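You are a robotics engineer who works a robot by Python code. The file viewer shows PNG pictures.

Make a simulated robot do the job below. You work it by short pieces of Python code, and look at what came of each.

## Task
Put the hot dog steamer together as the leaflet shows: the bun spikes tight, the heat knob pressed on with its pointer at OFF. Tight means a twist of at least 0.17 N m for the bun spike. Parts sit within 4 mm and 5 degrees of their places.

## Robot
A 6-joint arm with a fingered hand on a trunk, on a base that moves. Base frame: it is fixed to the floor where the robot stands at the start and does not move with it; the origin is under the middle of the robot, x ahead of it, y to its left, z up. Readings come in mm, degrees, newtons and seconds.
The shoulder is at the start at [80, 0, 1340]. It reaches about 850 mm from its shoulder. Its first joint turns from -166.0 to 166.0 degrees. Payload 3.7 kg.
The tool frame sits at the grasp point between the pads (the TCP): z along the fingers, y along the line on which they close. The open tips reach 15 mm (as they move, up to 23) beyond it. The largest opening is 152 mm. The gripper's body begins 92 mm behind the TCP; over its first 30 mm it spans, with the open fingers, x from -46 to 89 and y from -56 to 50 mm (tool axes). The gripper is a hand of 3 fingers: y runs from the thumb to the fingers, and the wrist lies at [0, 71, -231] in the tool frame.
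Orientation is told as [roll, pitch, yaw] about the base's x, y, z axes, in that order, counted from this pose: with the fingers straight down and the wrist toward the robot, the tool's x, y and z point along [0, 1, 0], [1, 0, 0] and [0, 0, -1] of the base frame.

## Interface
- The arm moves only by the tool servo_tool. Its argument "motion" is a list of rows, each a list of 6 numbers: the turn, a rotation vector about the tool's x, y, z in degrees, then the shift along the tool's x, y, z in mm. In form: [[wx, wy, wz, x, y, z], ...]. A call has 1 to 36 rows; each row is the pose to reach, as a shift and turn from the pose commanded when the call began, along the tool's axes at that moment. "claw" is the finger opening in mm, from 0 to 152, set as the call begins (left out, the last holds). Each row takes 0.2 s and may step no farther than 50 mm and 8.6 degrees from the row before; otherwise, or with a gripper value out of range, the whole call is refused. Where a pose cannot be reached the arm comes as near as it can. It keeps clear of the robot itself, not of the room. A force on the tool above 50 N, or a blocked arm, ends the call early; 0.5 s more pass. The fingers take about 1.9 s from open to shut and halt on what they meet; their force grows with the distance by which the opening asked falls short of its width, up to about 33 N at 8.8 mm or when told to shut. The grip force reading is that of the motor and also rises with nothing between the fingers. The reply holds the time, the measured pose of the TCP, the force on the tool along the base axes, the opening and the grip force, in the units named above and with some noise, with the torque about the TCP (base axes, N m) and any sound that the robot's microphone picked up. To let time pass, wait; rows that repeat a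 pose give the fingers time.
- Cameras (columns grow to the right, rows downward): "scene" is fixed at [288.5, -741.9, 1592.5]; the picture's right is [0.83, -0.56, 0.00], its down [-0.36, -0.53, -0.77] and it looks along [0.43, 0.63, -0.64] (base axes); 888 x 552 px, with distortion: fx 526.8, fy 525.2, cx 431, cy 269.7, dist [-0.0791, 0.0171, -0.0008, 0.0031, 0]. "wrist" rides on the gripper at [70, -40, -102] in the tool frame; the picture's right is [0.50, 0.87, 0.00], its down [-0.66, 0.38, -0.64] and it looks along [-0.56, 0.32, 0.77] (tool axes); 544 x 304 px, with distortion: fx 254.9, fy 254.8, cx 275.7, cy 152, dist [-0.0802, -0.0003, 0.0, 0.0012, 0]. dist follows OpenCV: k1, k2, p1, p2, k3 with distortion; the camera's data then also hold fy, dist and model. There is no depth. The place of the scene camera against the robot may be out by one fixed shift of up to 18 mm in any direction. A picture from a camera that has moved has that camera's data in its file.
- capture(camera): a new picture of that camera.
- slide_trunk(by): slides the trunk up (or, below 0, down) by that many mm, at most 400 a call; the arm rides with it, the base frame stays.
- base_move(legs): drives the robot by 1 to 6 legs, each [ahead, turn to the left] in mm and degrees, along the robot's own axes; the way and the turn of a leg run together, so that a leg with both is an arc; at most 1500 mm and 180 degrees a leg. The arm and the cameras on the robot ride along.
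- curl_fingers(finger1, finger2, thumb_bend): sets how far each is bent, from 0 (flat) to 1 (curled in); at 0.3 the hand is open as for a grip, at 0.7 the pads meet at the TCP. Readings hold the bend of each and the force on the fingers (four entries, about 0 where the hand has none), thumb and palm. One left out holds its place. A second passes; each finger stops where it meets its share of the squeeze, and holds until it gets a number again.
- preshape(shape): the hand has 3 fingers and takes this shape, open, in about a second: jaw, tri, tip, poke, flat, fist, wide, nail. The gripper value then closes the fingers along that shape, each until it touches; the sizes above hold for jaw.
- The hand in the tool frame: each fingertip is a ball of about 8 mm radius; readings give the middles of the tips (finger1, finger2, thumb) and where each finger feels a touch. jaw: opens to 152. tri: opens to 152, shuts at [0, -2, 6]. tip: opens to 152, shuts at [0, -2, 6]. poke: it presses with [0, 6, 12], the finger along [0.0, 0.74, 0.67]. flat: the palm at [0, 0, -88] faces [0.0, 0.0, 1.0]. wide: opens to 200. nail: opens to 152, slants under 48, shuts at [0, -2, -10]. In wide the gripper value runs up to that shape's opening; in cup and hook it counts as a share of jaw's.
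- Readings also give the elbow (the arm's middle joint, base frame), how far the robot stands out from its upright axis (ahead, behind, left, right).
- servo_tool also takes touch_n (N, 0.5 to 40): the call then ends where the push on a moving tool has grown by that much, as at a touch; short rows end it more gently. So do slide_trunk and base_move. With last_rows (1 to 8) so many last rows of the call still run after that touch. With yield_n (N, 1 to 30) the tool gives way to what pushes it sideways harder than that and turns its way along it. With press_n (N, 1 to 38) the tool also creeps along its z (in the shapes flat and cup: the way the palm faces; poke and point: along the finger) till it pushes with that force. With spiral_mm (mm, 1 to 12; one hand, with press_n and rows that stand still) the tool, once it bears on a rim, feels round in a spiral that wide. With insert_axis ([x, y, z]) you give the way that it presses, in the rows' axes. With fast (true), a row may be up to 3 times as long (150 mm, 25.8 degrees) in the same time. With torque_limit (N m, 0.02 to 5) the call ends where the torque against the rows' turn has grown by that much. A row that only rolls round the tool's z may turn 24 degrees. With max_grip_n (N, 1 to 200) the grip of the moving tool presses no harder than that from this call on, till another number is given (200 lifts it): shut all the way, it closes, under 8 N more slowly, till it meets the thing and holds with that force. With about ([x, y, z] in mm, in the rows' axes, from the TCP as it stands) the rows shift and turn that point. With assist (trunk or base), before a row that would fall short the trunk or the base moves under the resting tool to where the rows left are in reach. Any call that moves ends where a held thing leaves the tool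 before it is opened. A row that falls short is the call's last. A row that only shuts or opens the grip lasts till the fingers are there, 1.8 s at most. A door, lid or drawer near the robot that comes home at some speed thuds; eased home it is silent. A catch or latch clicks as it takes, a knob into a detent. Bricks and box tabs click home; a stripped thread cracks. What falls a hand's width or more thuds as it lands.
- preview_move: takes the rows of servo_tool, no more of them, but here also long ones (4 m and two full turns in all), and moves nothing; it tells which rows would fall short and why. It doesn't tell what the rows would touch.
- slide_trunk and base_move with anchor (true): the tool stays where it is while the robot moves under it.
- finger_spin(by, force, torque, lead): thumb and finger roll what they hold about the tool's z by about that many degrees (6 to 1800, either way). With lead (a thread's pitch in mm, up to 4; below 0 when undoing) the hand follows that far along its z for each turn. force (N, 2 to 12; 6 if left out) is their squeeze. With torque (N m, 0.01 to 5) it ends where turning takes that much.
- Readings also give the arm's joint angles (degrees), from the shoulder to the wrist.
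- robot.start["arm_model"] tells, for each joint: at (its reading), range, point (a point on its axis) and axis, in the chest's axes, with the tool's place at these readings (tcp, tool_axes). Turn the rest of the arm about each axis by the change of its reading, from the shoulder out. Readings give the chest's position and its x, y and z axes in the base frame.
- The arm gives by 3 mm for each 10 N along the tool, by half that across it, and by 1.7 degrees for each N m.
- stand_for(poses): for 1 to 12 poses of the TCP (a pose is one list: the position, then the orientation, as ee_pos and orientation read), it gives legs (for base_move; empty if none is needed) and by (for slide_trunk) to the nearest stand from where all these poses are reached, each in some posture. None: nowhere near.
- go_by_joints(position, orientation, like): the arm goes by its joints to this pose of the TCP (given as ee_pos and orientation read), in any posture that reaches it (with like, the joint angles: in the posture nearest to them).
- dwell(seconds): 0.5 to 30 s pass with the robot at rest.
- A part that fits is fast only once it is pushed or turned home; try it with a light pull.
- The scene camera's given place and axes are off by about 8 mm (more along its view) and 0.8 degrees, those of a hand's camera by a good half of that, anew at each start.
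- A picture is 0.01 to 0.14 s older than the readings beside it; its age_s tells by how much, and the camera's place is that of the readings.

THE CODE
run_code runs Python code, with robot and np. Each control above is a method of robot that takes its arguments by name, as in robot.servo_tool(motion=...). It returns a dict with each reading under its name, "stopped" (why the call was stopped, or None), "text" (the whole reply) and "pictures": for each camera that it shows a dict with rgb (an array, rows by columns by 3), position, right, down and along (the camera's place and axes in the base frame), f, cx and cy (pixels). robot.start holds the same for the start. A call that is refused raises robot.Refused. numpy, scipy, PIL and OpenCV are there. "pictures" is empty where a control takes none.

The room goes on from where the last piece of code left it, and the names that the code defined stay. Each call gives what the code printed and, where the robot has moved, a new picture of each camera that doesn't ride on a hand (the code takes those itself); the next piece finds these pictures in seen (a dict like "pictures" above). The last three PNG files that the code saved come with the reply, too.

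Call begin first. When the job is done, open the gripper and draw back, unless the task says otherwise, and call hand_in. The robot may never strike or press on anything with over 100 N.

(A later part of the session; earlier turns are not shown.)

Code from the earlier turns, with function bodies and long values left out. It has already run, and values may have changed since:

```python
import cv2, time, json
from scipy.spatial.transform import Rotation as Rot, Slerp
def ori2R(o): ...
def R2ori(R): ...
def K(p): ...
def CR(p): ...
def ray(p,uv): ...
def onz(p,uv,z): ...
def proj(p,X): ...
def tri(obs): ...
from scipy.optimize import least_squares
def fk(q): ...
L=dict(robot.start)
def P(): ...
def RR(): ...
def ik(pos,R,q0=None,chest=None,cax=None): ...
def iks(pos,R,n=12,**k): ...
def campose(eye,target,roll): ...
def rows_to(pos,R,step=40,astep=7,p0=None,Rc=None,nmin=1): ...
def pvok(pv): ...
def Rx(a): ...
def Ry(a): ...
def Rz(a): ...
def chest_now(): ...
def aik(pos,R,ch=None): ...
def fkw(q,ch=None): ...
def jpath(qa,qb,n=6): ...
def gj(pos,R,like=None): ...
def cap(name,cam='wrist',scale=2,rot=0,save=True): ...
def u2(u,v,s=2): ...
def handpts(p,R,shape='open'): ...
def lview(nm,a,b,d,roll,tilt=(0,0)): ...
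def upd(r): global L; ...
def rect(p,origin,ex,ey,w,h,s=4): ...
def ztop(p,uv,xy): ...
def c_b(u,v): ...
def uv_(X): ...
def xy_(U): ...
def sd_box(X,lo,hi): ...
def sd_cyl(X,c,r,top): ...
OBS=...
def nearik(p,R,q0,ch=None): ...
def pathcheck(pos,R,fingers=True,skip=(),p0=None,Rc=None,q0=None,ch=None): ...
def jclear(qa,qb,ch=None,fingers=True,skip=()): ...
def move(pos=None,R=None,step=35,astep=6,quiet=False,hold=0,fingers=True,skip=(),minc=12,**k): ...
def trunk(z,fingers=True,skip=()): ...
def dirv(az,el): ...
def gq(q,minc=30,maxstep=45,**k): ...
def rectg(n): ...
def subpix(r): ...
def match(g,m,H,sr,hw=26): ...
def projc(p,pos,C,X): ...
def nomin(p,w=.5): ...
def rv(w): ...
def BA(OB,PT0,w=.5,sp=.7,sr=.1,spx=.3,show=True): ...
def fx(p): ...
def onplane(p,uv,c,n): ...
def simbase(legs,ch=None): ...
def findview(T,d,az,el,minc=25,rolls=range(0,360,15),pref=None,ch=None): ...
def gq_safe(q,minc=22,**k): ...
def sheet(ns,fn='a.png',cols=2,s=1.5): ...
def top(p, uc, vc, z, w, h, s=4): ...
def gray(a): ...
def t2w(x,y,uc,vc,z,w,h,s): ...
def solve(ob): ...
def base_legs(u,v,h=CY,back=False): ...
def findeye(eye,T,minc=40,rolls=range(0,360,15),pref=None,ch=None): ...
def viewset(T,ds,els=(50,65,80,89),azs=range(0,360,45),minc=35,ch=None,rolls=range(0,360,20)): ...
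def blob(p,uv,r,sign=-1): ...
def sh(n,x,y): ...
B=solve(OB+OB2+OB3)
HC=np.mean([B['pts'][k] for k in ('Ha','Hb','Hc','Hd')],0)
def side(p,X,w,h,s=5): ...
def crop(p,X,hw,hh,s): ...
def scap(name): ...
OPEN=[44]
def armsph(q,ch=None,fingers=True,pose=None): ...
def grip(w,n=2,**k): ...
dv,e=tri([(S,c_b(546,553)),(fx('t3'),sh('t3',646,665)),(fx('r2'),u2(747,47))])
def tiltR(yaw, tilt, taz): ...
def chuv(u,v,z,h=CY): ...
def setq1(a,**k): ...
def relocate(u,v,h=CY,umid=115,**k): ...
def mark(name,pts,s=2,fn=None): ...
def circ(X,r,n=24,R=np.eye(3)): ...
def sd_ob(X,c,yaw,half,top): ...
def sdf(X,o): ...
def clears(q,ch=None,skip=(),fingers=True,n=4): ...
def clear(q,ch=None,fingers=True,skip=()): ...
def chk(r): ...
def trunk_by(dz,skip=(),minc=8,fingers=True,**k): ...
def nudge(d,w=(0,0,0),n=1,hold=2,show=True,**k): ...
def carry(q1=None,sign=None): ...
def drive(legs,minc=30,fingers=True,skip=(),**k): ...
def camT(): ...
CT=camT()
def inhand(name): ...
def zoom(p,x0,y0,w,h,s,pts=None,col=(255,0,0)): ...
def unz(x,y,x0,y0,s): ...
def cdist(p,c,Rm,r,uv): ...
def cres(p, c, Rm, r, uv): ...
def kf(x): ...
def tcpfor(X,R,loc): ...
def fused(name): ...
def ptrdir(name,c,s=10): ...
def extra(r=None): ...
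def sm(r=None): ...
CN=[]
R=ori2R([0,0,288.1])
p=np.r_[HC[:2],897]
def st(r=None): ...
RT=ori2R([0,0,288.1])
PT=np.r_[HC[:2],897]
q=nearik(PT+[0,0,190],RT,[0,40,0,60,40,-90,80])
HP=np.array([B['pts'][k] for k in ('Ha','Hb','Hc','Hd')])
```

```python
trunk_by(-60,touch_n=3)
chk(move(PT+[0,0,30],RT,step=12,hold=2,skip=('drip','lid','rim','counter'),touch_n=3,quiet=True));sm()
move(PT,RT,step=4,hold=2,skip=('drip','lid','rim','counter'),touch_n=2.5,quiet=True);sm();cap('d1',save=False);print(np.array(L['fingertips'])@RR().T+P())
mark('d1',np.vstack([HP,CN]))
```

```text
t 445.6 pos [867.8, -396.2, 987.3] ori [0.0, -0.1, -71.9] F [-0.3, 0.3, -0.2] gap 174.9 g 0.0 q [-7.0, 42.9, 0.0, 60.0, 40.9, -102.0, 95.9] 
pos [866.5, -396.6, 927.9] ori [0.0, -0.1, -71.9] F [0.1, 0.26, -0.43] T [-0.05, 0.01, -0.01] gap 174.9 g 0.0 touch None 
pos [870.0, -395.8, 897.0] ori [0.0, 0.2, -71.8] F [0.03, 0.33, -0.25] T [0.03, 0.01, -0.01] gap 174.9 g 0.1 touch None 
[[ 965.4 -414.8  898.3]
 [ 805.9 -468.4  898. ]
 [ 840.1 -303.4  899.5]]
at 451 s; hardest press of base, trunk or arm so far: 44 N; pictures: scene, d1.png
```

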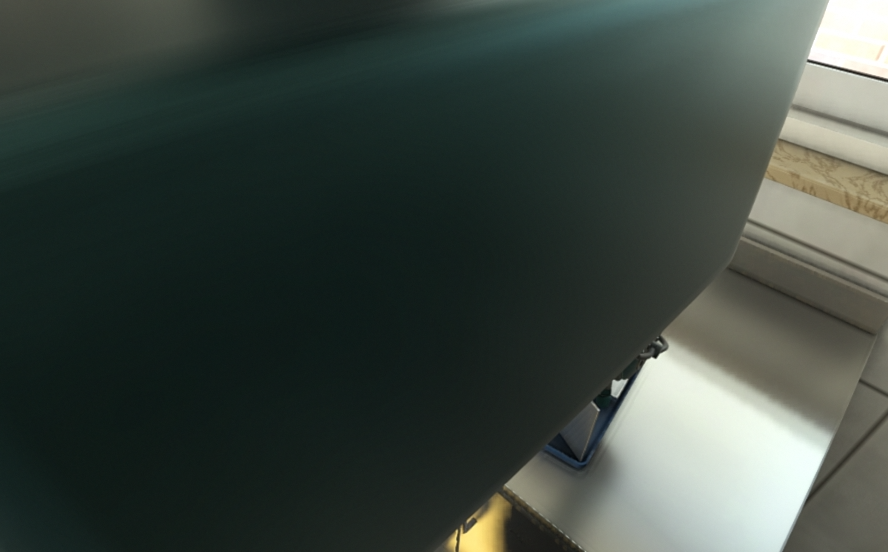

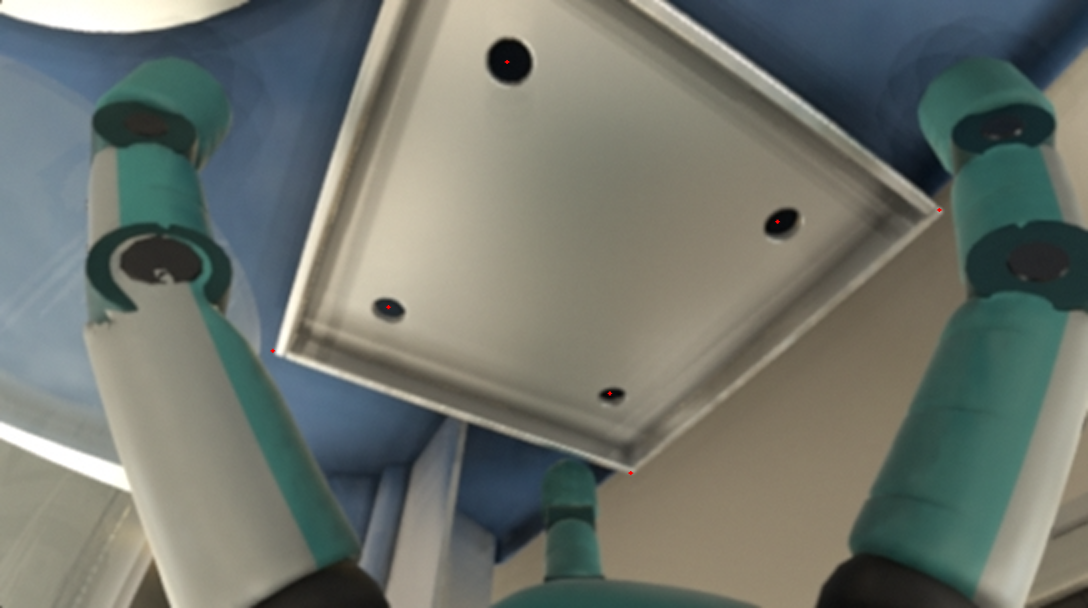

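```python
def holepose(name,guess):
    """drip tray pose (centre, R) in the tool frame from its four holes"""
    p=inhand(name);loc=np.array([[40,40,0],[40,-40,0],[-40,40,0],[-40,-40,0.]]);c,Rm=guess;uvs=[];ok=[]
    for i,l in enumerate(loc):
        X=c+Rm@l;d=(X-p['position'])@p['along'];u=blob(p,proj(p,X),255*7.5/d+2)
        if u is not None: uvs.append(u);ok.append(i)
    f=lambda x:np.r_[(proj(p,x[:3]+loc[ok]@(rv(x[3:])@Rm).T)-uvs).ravel()/.3,x[3:5]/5]
    s=least_squares(f,np.r_[c,0,0,0]);return s.x[:3],rv(s.x[3:])@Rm,s.fun[:-2]*.3
def showpose(c,Rm): print('centre',c.round(2).tolist(),'normal deg',(Rm[:2,2]*57.3).round(2).tolist(),'a-axis',np.degrees(np.arctan2(Rm[1,0],Rm[0,0])).round(2))
g0=(RR().T@(HC-P()),RR().T@Rz(18.1));c,Rm,e=holepose('d1',g0);showpose(c,Rm);print(e)
nudge(RR()@[c[0],c[1]+5,0],hold=2)
grip(158,4,max_grip_n=8);sm();print(L['fingertips'])
grip(130,8,max_grip_n=8);sm();print(L['fingertips'],L['finger forces']);cap('d2',save=False)
g0=(RR().T@(HC-P()),RR().T@Rz(18.1));c,Rm,e=holepose('d2',g0);showpose(c,Rm);showpose(*g0);print(e);mark('d2',np.vstack([HP,CN]))
```

```text
centre [0.3, -0.01, 4.72] normal deg [-0.07, 0.03] a-axis 0.04
[-0.  -0.   0.  -0.   0.   0.  -0.1  0. ]
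pos [871.3, -402.7, 895.6] ori [0.0, 0.2, -71.8] F [-0.26, -0.11, 0.3] T [0.01, 0.02, 0.0] gap 174.9 g 0.0 touch None 
pos [871.3, -402.5, 895.6] ori [0.0, 0.2, -71.8] F [-0.12, -0.06, -0.04] T [0.04, 0.0, -0.01] gap 157.3 g 0.1 touch None 
[[74.7, 43.5, 4.9], [-75.7, 44.1, 3.6], [0.0, -87.9, 3.6]]
pos [872.0, -400.2, 896.4] ori [0.0, 0.5, -71.9] F [-0.09, -0.1, 0.06] T [0.08, 0.02, 0.03] gap 146.0 g 8.1 touch [[65.8, 40.7, -0.7], [-66.0, 41.6, -0.8], [-0.5, -69.3, 3.3]] 
[[72.3, 41.5, 6.0], [-71.4, 42.1, 5.0], [0.8, -76.0, 8.2]] [10.0, 9.7, 0.0, 0.0, 3.9, 0.0]
centre [0.36, -3.61, 5.12] normal deg [-0.05, 0.01] a-axis 0.17
centre [-2.52, -4.68, 6.1] normal deg [-0.0, -0.5] a-axis -0.0
[ 0.  0. -0. -0. -0. -0.  0.  0.]
at 456 s; hardest press of base, trunk or arm so far: 44 N; pictures: scene, d2.png
```

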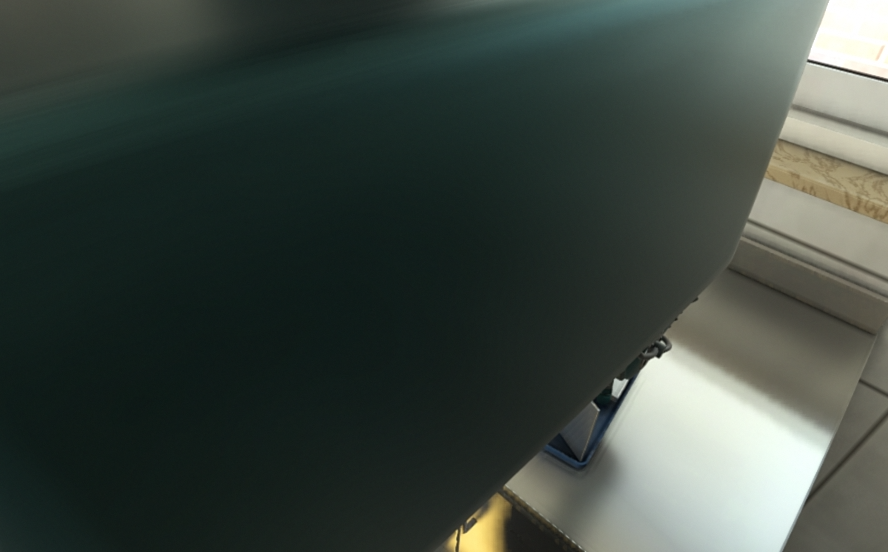

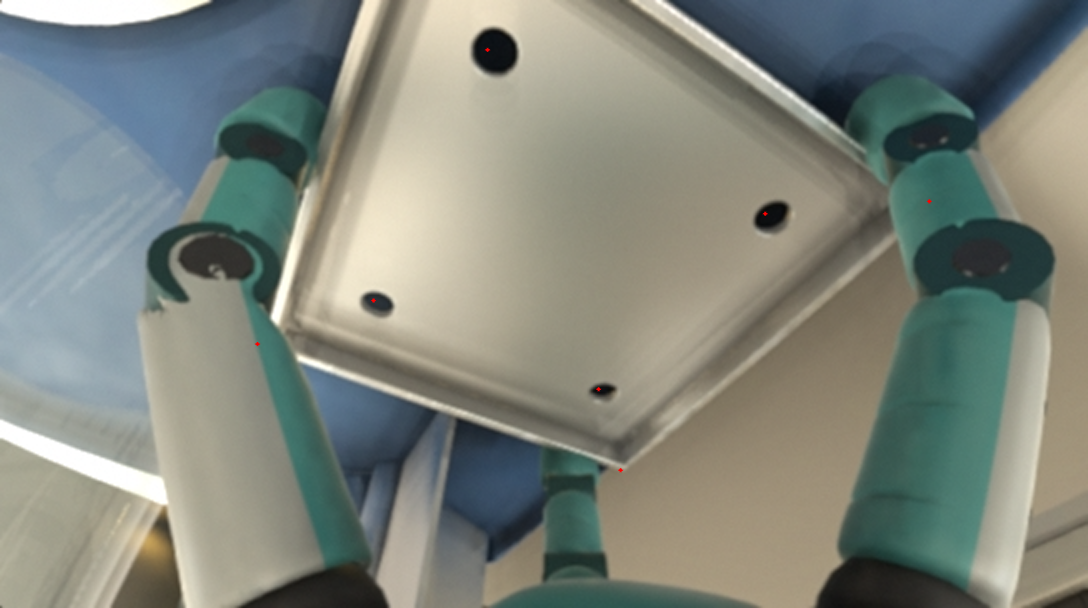

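```python
OPEN[0]=150
chk(nudge([0,0,8],n=4,hold=3));upd(robot.dwell(seconds=1.5));sm();cap('d3',save=False);c,Rm,e=holepose('d3',(c,Rm));showpose(c,Rm)
if abs(c[2]-5)<2:
    chk(nudge([0,0,30],n=5,hold=2));trunk_by(1477-chest_now()[2]);chk(move(np.r_[P()[:2],1080],RT,step=15,hold=2,quiet=True));sm();cap('d4',save=False);c,Rm,e=holepose('d4',(c,Rm));showpose(c,Rm)
    sheet(['d3','d4'],s=1.5)
```

```text
pos [870.4, -400.9, 905.3] ori [-0.2, 0.2, -72.0] F [0.17, 0.15, -1.72] T [-0.05, -0.03, 0.03] gap 146.4 g 8.3 touch [[65.4, 41.2, -1.5], [-65.8, 41.7, -0.1], [0.3, -69.9, 3.7]] 
pos [870.5, -400.9, 905.4] ori [-0.1, 0.2, -72.0] F [0.0, -0.1, -1.66] T [0.0, -0.04, 0.01] gap 146.4 g 8.6 touch [[65.8, 40.8, -1.3], [-66.6, 41.4, 0.4], [0.2, -69.5, 3.0]] 
centre [0.45, -3.61, 5.61] normal deg [-0.16, -0.23] a-axis 0.16
pos [872.7, -400.1, 934.7] ori [-0.2, 0.2, -72.0] F [0.15, -0.1, -1.7] T [0.0, 0.0, -0.01] gap 145.5 g 7.9 touch [[66.2, 40.6, 0.5], [-66.3, 41.3, 0.0], [-0.1, -70.4, 2.5]] 
t 462.5 pos [871.5, -401.2, 993.0] ori [-0.2, 0.2, -72.0] F [0.2, 0.7, -2.8] gap 145.5 g 8.3 q [-6.2, 43.5, 0.0, 48.2, 40.3, -94.1, 87.9] 
pos [871.5, -401.3, 1079.6] ori [-0.1, 0.2, -72.0] F [-0.11, 0.17, -1.84] T [-0.01, 0.01, -0.02] gap 145.4 g 7.7 touch [[65.6, 40.7, 0.0], [-66.2, 41.3, -0.4], [-0.2, -70.8, 3.1]] 
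centre [0.39, -3.58, 4.33] normal deg [0.22, -1.72] a-axis -0.11
at 465 s; hardest press of base, trunk or arm so far: 44 N; pictures: scene, a.png
```

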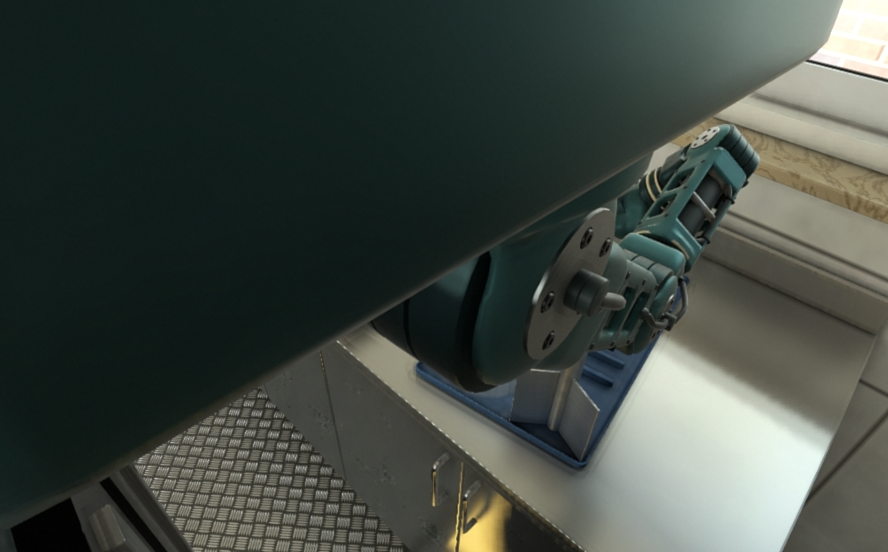

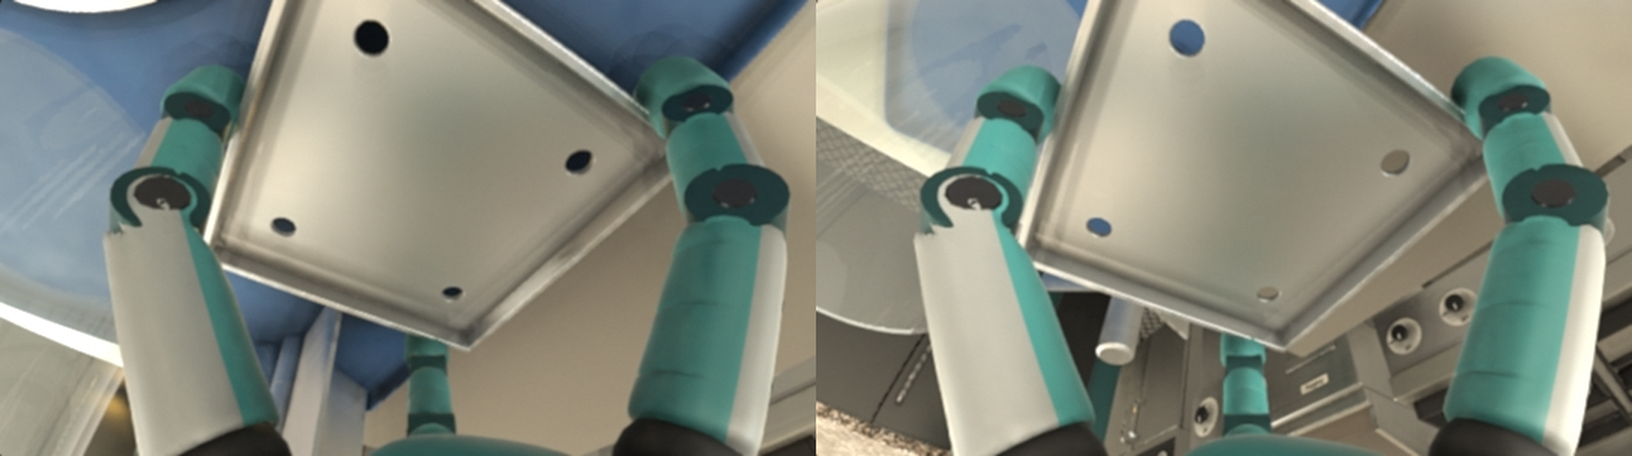

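```python
DT=(np.array([.45,-3.6,5.6]),holepose('d3',(c,Rm))[1])
chk(move(np.r_[P()[:2],1130],ori2R([0,0,262]),step=15,astep=4,quiet=True));chk(move(np.r_[P()[:2],1200]+xy_([40,0,0]),ori2R([0,0,235]),step=15,astep=4,quiet=True));carry();setq1(-35)
relocate(80,-200)
STP=np.array([B['pts']['st'+k] for k in ('BL','BR','FL','FR')]);STC=STP.mean(0);print(STC)
RP=ori2R([0,0,279.5]);print([nearik(np.r_[STC[:2],z],RP,[0,40,0,60,40,-90,80]) for z in (975,1040,1100)])
cap('d5',save=False);sheet(['d3','d5'],s=1.5)
```

```text
t 469.3 pos [916.5, -389.4, 1243.6] ori [0.0, 0.0, -123.8] F [-0.2, 0.5, -1.4] gap 145.4 g 7.6 q [-8.9, 56.3, 0.0, 78.7, 24.7, -101.1, 152.8] 
t 470.8 pos [770.8, -178.0, 1243.3] ori [-0.1, -0.1, -97.5] F [-1.0, 1.1, -1.5] gap 145.9 g 8.1 q [-35.0, 56.2, 0.0, 79.0, 24.8, -101.2, 152.7] 
   base [ 114.2 -647.3 1474. ] 7.8 clear (152, 'tip', 'glass') gap 145.0 8.2
   base [  85.6 -200.3 1474.1] 10.1 clear (151, 'tip', 'glass') gap 144.9 7.7
[649.3  66.9 985.1]
[(np.float64(27.641435135699723), array([ -9.6,  35.7,   0. ,  59.3,  39.3, -87.4, 101. ])), (np.float64(17.341364611103756), array([ -9.6,  36.7,   0. ,  71.6,  39.7, -97.7, 109.5])), (np.float64(9.248747461334759), array([  -9.6,   39.8,    0. ,   79.1,   41.1, -105.8,  116.5]))]
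at 483 s; hardest press of base, trunk or arm so far: 44 N; pictures: scene, a.png
```

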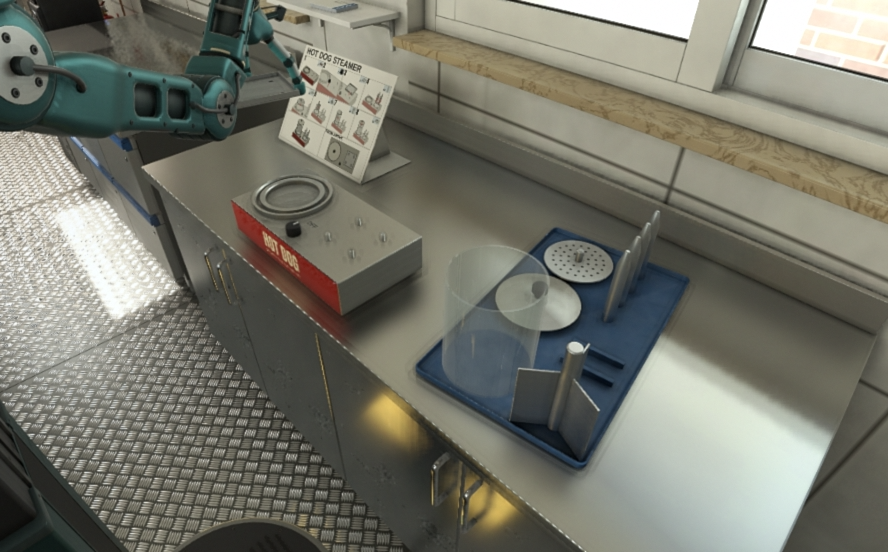

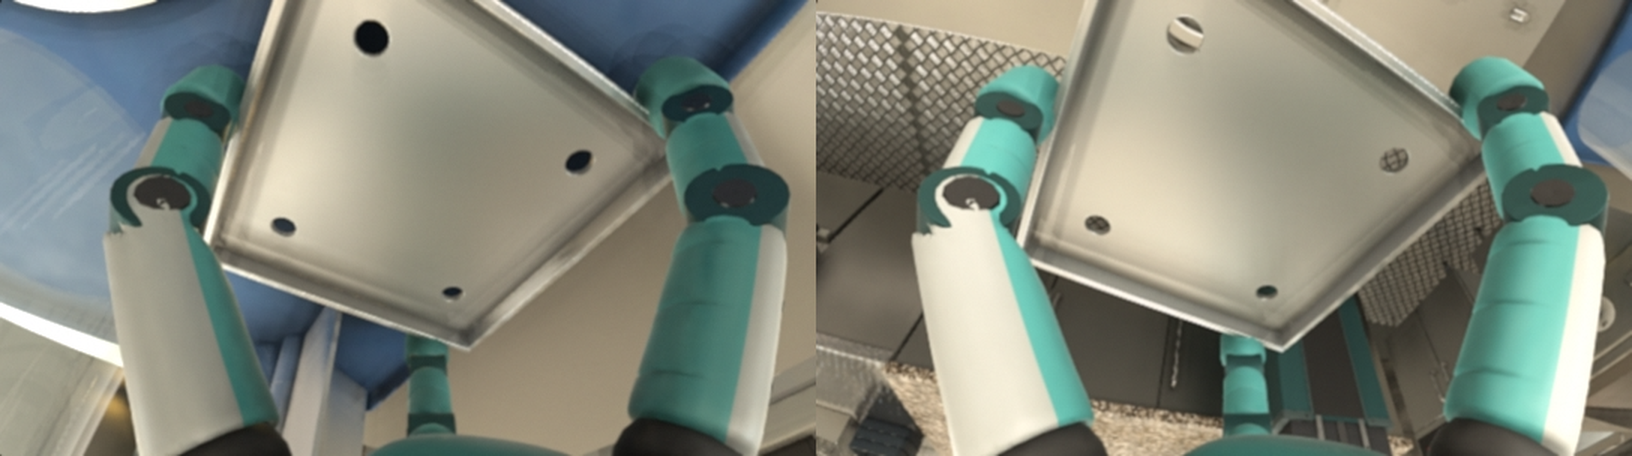

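```python
setq1(-12)
chk(move(np.r_[STC[:2],1200],ori2R([0,0,240]),step=20,astep=4,quiet=True));chk(move(np.r_[STC[:2],1090],RP,step=15,astep=4,quiet=True,hold=2));cap('d6',save=False)
move(tcpfor(np.r_[STC[:2],1030],RP,DT[0]),RP,step=12,hold=3,quiet=True);sm();cap('d7',save=False)
HL=np.array([[40,40,0],[40,-40,0],[-40,40,0],[-40,-40,0.]])
def holetiles(name,DT,s=12,w=22):
    p=inhand(name);out=[]
    for l in HL:
        c=DT[0]+DT[1]@l;a=rect(p,c+DT[1]@[w/2,w/2,0],-DT[1][:,1],-DT[1][:,0],w,w,s);cv2.circle(a,(int(w*s/2*16-8),int(w*s/2*16-8)),int(4.9*s*16),(255,0,0),1,cv2.LINE_AA,4);out.append(a)
    return out
sheet(holetiles('d3',DT)+holetiles('d5',DT)+holetiles('d6',DT)+holetiles('d7',DT),cols=4,s=1)
mark('d7',np.vstack([STP,B['pts']['OFF']]))
```

```text
t 484.5 pos [705.6, 87.5, 1243.2] ori [-0.3, 0.3, -118.4] F [-1.0, -0.6, -3.2] gap 144.6 g 7.5 q [-11.9, 56.2, 0.0, 78.9, 25.1, -101.1, 152.9] 
pos [650.0, 62.0, 1036.3] ori [-0.2, -0.2, -80.4] F [0.06, -0.07, -1.67] T [-0.05, 0.05, -0.03] gap 145.3 g 7.5 touch [[67.1, 41.6, 3.4], [-66.2, 40.9, 3.2], [0.2, -71.4, 3.4]]
at 491 s; hardest press of base, trunk or arm so far: 44 N; pictures: scene, a.png, d7.png
```

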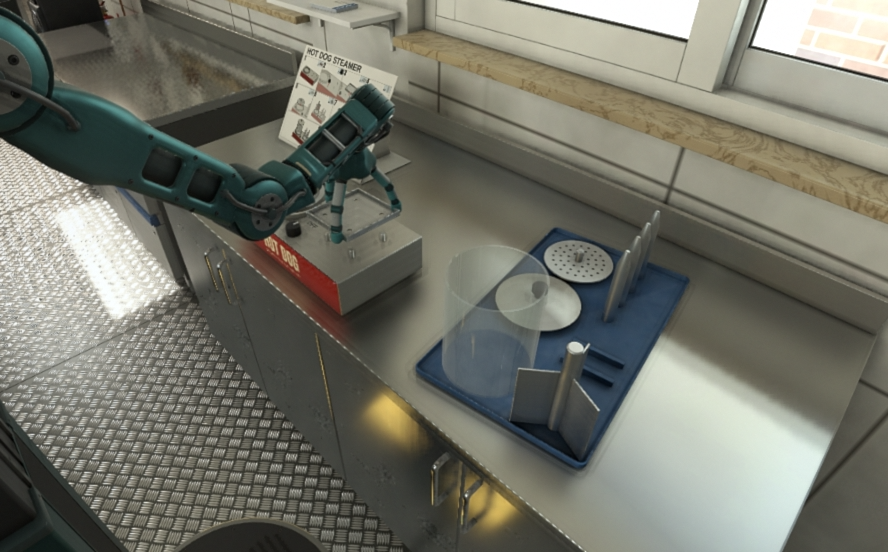

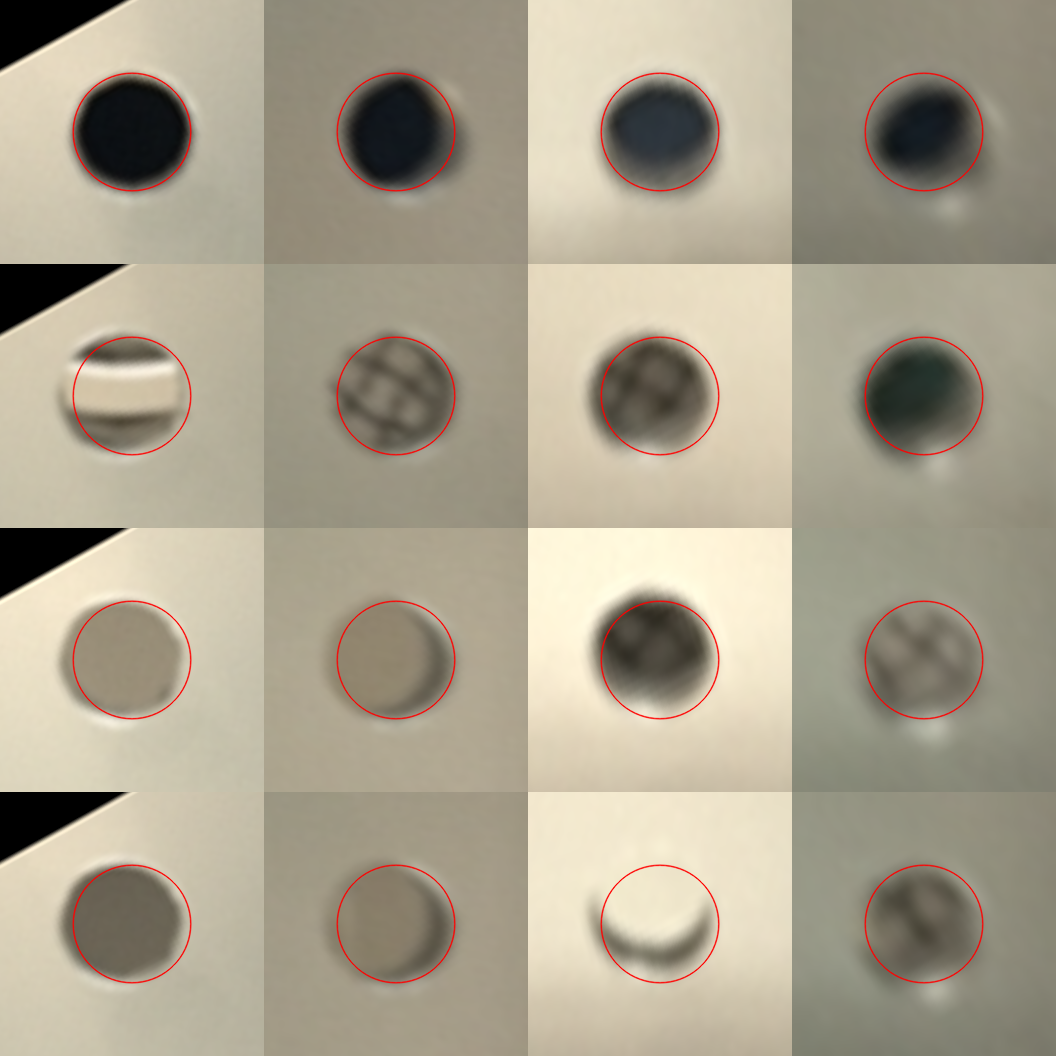

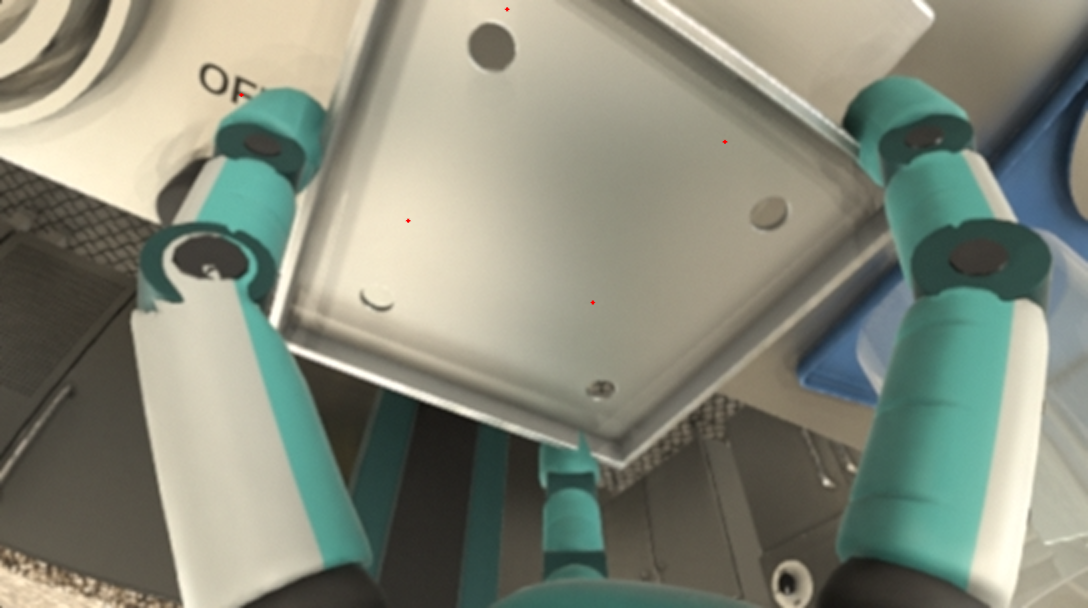

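```python
def refit(DT,shifts,s=12):
    p=CT;uvs=[proj(p,DT[0]+DT[1]@(l+[-d[1]/s,-d[0]/s,0])) for l,d in zip(HL,shifts)]
    f=lambda x:np.r_[(proj(p,x[:3]+HL@(rv(x[3:])@DT[1]).T)-uvs).ravel()/.3,x[3:5]/2]
    r=least_squares(f,np.r_[DT[0],0,0,0]);return r.x[:3],rv(r.x[3:])@DT[1]
DT2=refit(DT,[(-10,-3),(-5,0),(-10,-6),(-6,0)]);showpose(*DT2)
pf,Rf=fused('d7');cw=pf+Rf@DT2[0];Rw=Rf@DT2[1];print(cw,STC,Rot.from_matrix(Rw).as_euler('xyz',degrees=True))
w=Rot.from_matrix(Rz(9.5)@Rw.T).as_rotvec(degrees=True)
d=np.r_[STC[:2],992]-cw-np.cross(np.radians(w),Rf@DT2[0])
nudge(d,w=w,n=6,hold=3);cap('d8',save=False)
def studtiles(name,DT,s=14,w=20,z=985.1):
    p=fx(name);pf,Rf=fused(name);out=[]
    for l,st_ in zip(HL,STP):
        c=pf+Rf@(DT[0]+DT[1]@l);u=uv_(np.r_[c[:2],z]);a=top(p,u[0],u[1],z,w,w,s);o=(uv_(st_)-u)
        cv2.circle(a,(int(w*s/2*16-8),int(w*s/2*16-8)),int(4.9*s*16),(255,0,0),1,cv2.LINE_AA,4);cv2.circle(a,(int((w/2-o[1])*s*16-8),int((w/2-o[0])*s*16-8)),int(3*s*16),(0,160,0),1,cv2.LINE_AA,4);out.append(a)
    return out
pf,Rf=fused('d8');print(pf+Rf@DT2[0],Rot.from_matrix(Rf@DT2[1]).as_euler('xyz',degrees=True))
sheet(holetiles('d8',DT2,14,20)+studtiles('d8',DT2),cols=4,s=1.2);mark('d8',np.vstack([STP,B['pts']['OFF']]))
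```

```text
centre [0.66, -4.41, 5.49] normal deg [-0.32, -0.71] a-axis 0.15
[ 649.2   67.1 1030.8] [649.3  66.9 985.1] [-0.9 -0.2  9.5]
pos [651.4, 63.5, 995.7] ori [0.1, 0.9, -81.0] F [0.26, 0.21, -1.85] T [0.01, 0.0, -0.02] gap 144.7 g 8.1 touch [[66.2, 40.1, 2.4], [-65.4, 41.5, 3.0], [0.2, -69.7, 4.3]] 
[650.1  67.6 990.4] [ 0.2 -0.4  8.9]
at 493 s; hardest press of base, trunk or arm so far: 44 N; pictures: scene, a.png, d8.png
```

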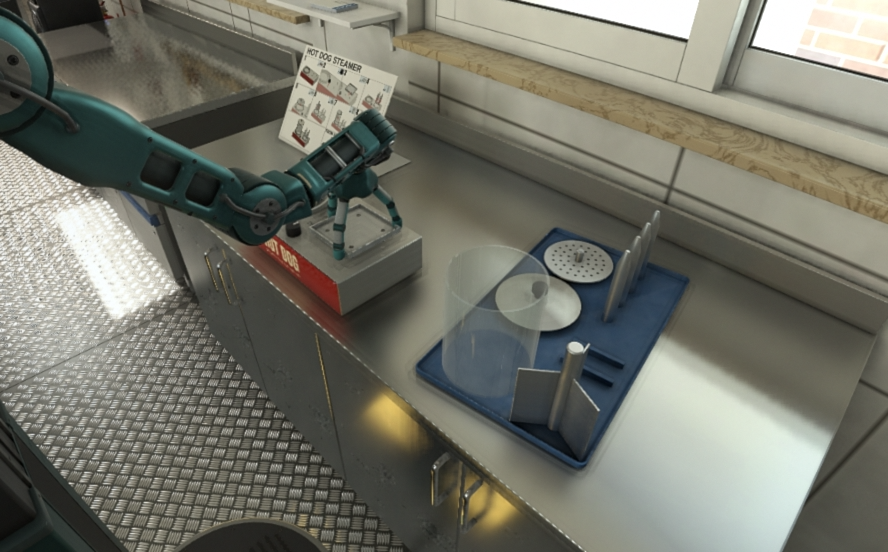

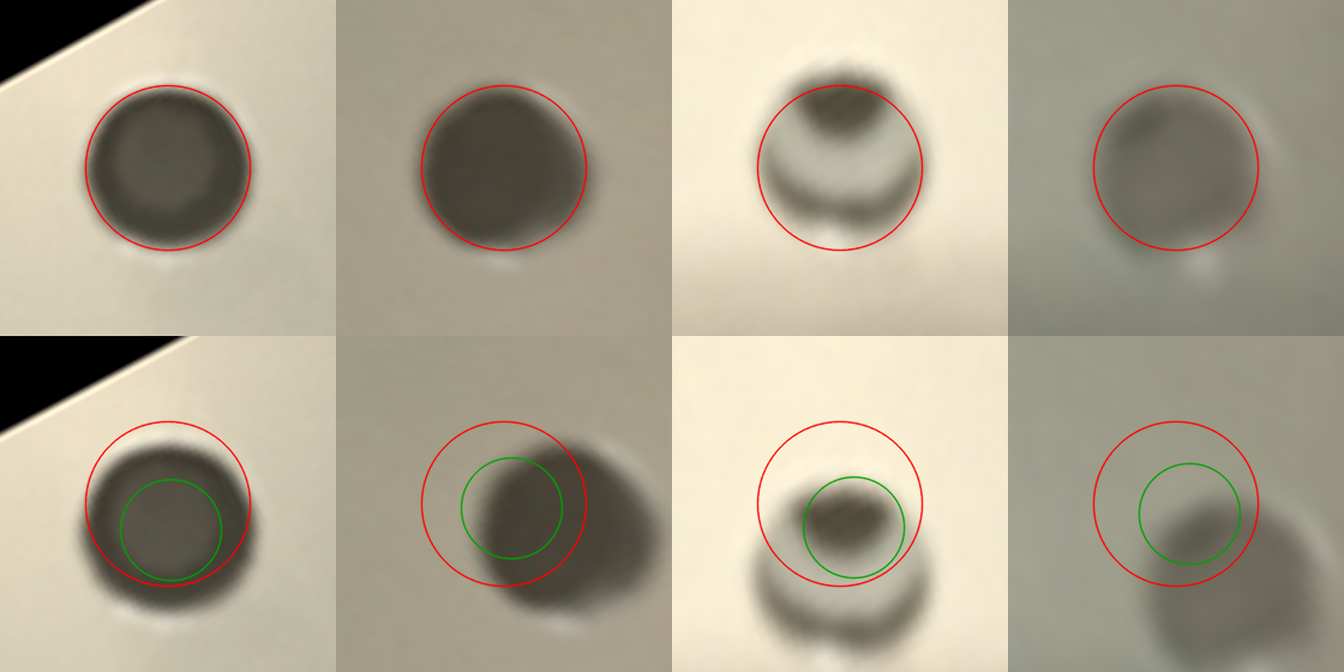

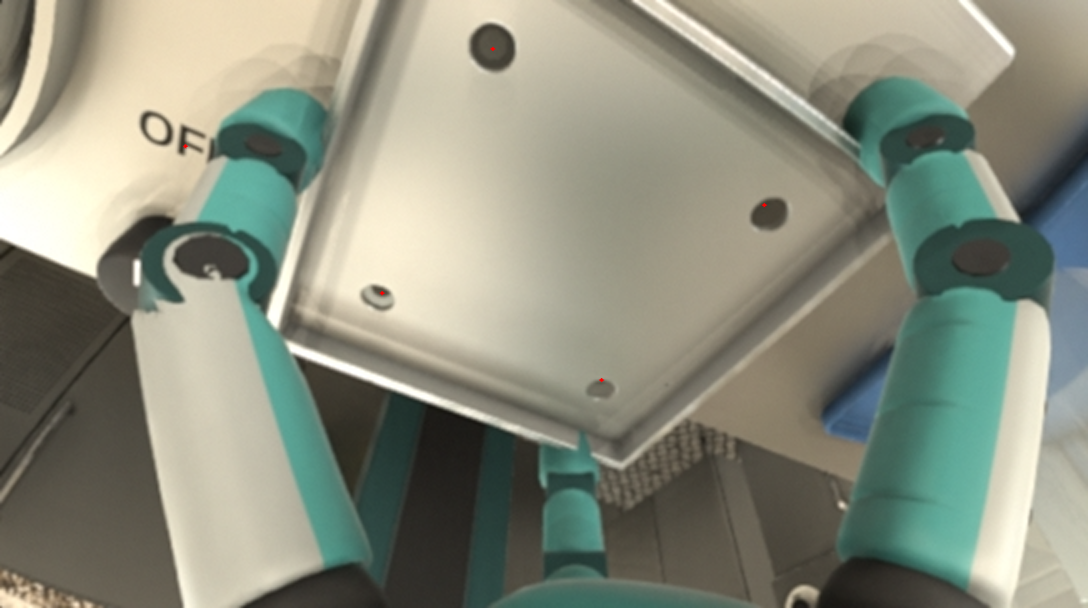

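```python
nudge(xy_([-.5,-.2,0]),w=[-.2,.3,.5],n=1,hold=2)
r=nudge([0,0,-22],n=22,hold=0,touch_n=3);upd(robot.dwell(seconds=.5));sm();cap('d9',save=False)
pf,Rf=fused('d9');print(pf+Rf@DT2[0]);mark('d9',np.vstack([STP,B['pts']['OFF']]))
```

```text
pos [650.7, 62.8, 996.6] ori [-0.3, 0.6, -80.4] F [-0.08, 0.03, -1.81] T [0.0, -0.01, 0.04] gap 144.6 g 8.3 touch [[66.1, 40.5, 2.8], [-65.7, 40.7, 3.1], [-0.8, -70.1, 4.2]] 
pos [649.1, 63.9, 979.8] ori [-0.3, 0.7, -80.4] F [0.6, 0.1, -1.2] T [0.03, 0.0, 0.0] gap 144.7 g 7.8 touch [[66.1, 40.9, 2.4], [-65.7, 40.2, 3.0], [-0.1, -71.4, 4.6]] ["stopped in row 20: the force on the tool changed by as much as was asked; the commanded pose now lies on the row's line, as far along as the tool got"]
pos [649.2, 63.9, 979.9] ori [-0.3, 0.6, -80.4] F [0.08, -0.14, -1.18] T [0.04, -0.04, 0.02] gap 144.9 g 7.6 touch [[65.6, 41.5, 2.7], [-66.0, 41.7, 2.8], [0.4, -70.9, 6.2]] 
[649.1  68.1 974.1]
at 499 s; hardest press of base, trunk or arm so far: 44 N; pictures: scene, d9.png
```

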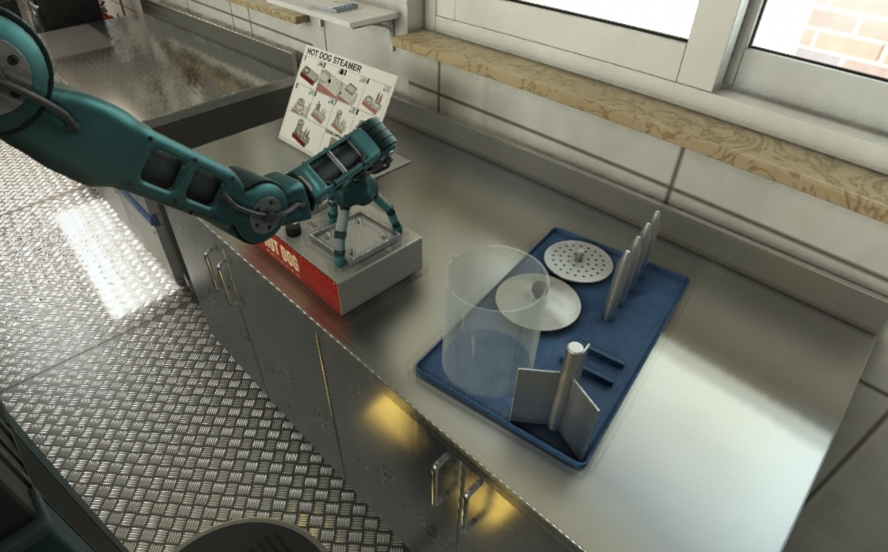

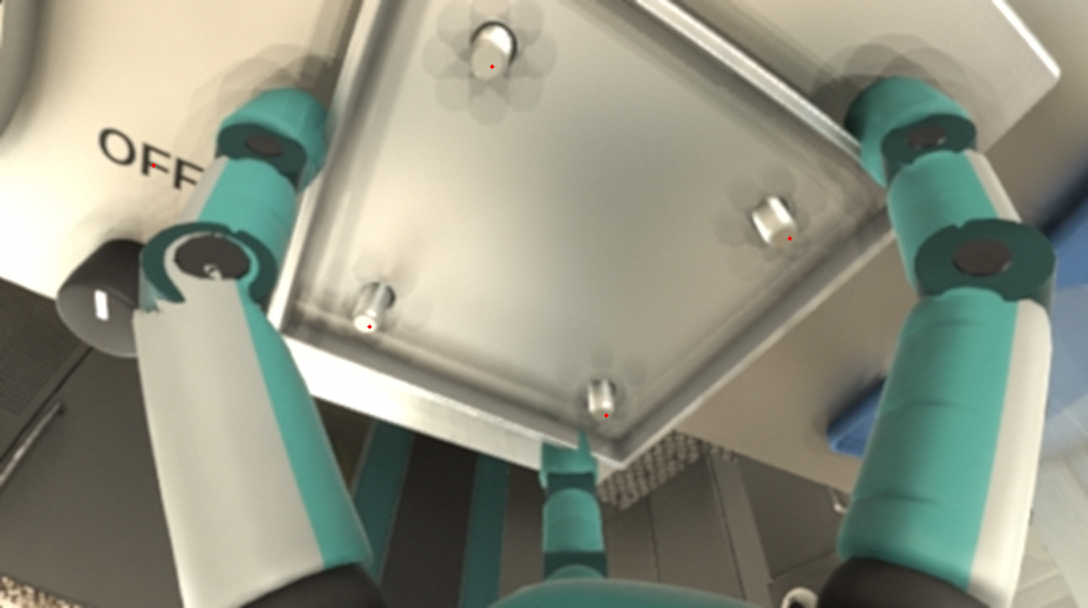

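```python
grip(168,5);sm();upd(robot.dwell(seconds=.5));sm();cap('d10',save=False)
nudge([0,0,50],n=4,hold=2);cap('d11',save=False);scap('d11s')
cw=np.array([[66,66],[66,-66],[-66,-66],[-66,66.]]);cw=np.c_[cw,np.zeros(4)]@Rz(9.5).T+np.r_[STC[:2],977.8]
sheet([mark('d10',np.vstack([STP,cw]),fn='x.png'),mark('d11',np.vstack([STP,cw]),fn='x.png')],cols=1,s=1)
```

```text
pos [649.2, 63.9, 979.9] ori [-0.3, 0.6, -80.4] F [-0.2, 0.01, -0.11] T [-0.02, 0.0, -0.02] gap 166.8 g 0.1 touch None 
pos [649.2, 63.9, 979.9] ori [-0.3, 0.6, -80.4] F [-0.31, 0.02, -0.04] T [-0.02, 0.0, 0.02] gap 166.8 g 0.1 touch None 
pos [650.2, 61.9, 1029.6] ori [-0.3, 0.6, -80.4] F [0.02, 0.08, 0.06] T [-0.01, 0.05, 0.0] gap 166.8 g 0.1 touch None
at 504 s; hardest press of base, trunk or arm so far: 44 N; pictures: scene, x.png, a.png
```

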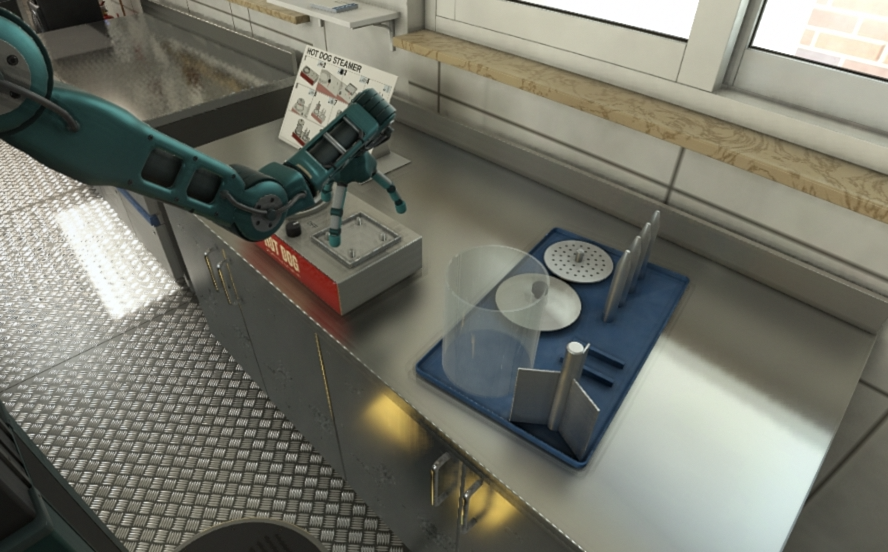

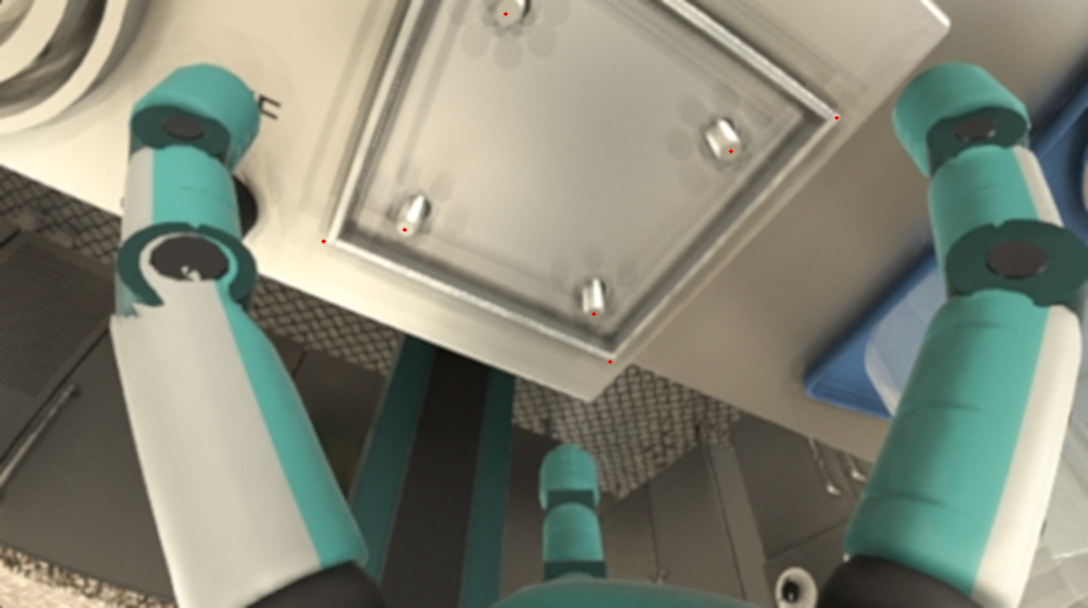

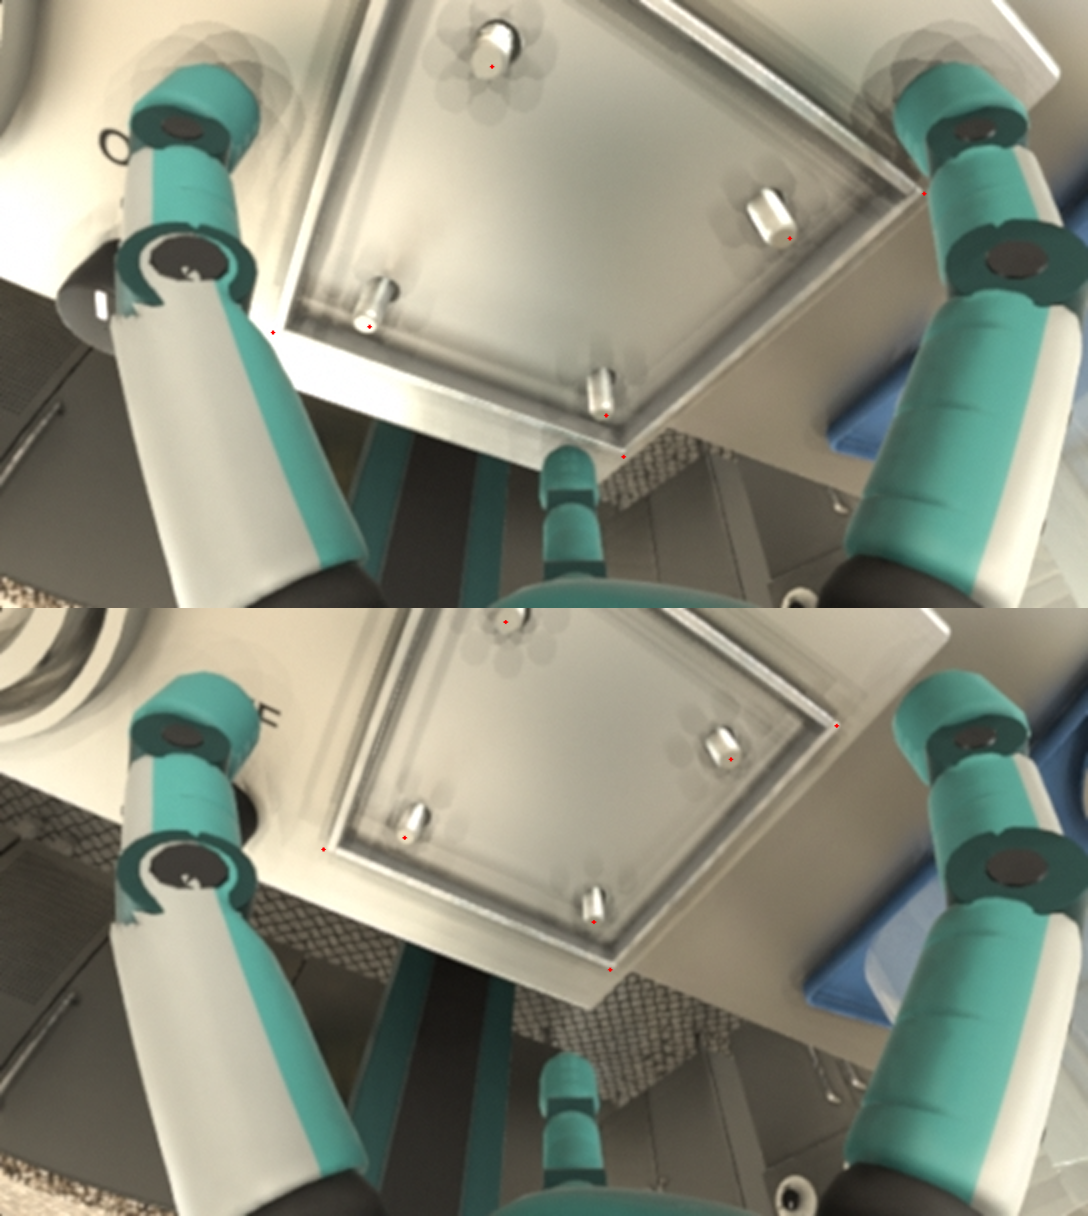

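```python
del OBS['drip'];OBS['studs']=('o',STC,9.5,(67,67),986)
def sd_spike(X,c,top):
    rr=np.linalg.norm(X[...,:2]-np.array(c)[:2],axis=-1);z=X[...,2];rad=np.interp(z,[top-33,top],[12,4])
    d=np.stack([rr-rad,z-top],-1);return np.linalg.norm(np.maximum(d,0),axis=-1)+np.minimum(d.max(-1),0)
def sdf(X,o): return sd_box(X,o[1],o[2]) if o[0]=='b' else sd_cyl(X,*o[1:]) if o[0]=='c' else sd_spike(X,*o[1:]) if o[0]=='s' else sd_ob(X,*o[1:])
SP={k:B['pts'][k].copy() for k in ('sp1','sp2','sp3','sp4')}
for k in SP: OBS[k]=('s',SP[k],1041)
OPEN[0]=40
for i,k in enumerate(SP):
  res=[];gone=tuple(list(SP)[:i+1])
  for yaw in (205,215,225,235,245,255):
    for tilt in ([0],[0,2],[6,8,10,12],[18,20,22,24,26])[i]:
      R=tiltR(yaw,tilt,195);p=np.r_[SP[k][:2],992]-R[:,2]*6
      for z in range(1200,1420,20):
        ch=chuv(234,-520,z);m,q=aik(p,R,ch)[0]
        if m>5 and q[3]>25:
            cl=clears(q,ch,skip=gone);res.append((tilt-min(cl[0][0],18),-z,tilt,yaw,q,cl[:2]))
  print(k)
  for r in sorted(res,key=lambda r:r[:2])[:3]: print('  ',r)
```

```text
sp1
   (-18, -1400, 0, 245, array([  3.7,  52.9,   0. ,  46.2,  34.1, -77.9, 120.4]), [(19, 'finger', 'sp2'), (48, 'cam', 'sp3')])
   (-18, -1400, 0, 255, array([  4.3,  56.7,   0. ,  38. ,  37.5, -80.5, 109.2]), [(25, 'tip', 'sp2'), (45, 'cam', 'sp3')])
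   (-18, -1380, 0, 245, array([  3.7,  53.2,   0. ,  49.8,  33.7, -81.2, 122.7]), [(19, 'finger', 'sp2'), (48, 'cam', 'sp3')])
sp2
   (-16, -1260, 2, 245, array([  2.8,  75.7,   0. ,  25.8,  34. , -77.7, 121.5]), [(20, 'finger', 'sp3'), (53, 'cam', 'sp4')])
   (-16, -1240, 2, 245, array([  2.8,  77. ,   0. ,  27.1,  33.7, -79.8, 123. ]), [(20, 'finger', 'sp3'), (53, 'cam', 'sp4')])
   (-16, -1220, 2, 245, array([  2.8,  78.8,   0. ,  27.2,  33.6, -81.5, 124.1]), [(20, 'finger', 'sp3'), (53, 'cam', 'sp4')])
sp3
   (2, -1260, 12, 225, array([  0.7,  73.2,   0. ,  27.8,  27.4, -57.6, 136.6]), [(10, 'finger', 'sp4'), (54, 'fore', 'glass')])
   (2, -1240, 12, 225, array([  0.7,  74.3,   0. ,  29.7,  26.6, -60.3, 138.1]), [(10, 'finger', 'sp4'), (42, 'upper', 'glass')])
   (2, -1220, 12, 225, array([  0.7,  75.8,   0. ,  30.6,  26. , -62.4, 139.3]), [(10, 'finger', 'sp4'), (32, 'upper', 'glass')])
sp4
   (8, -1260, 26, 205, array([ -1.8,  70.5,   0. ,  26. ,  17.4, -32.3, 156.2]), [(25, 'fore', 'glass'), (55, 'finger', 'wall')])
   (8, -1220, 26, 215, array([ -0.7,  73.8,   0. ,  27.5,  25.9, -40.5, 142.3]), [(18, 'upper', 'glass'), (40, 'upper', 'divp')])
   (11, -1240, 26, 205, array([ -1.8,  70.7,   0. ,  29.9,  15.7, -36.2, 158.2]), [(15, 'fore', 'glass'), (44, 'upper', 'divp')])
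at 504 s; hardest press of base, trunk or arm so far: 44 N; pictures: none, as the robot has not moved
```

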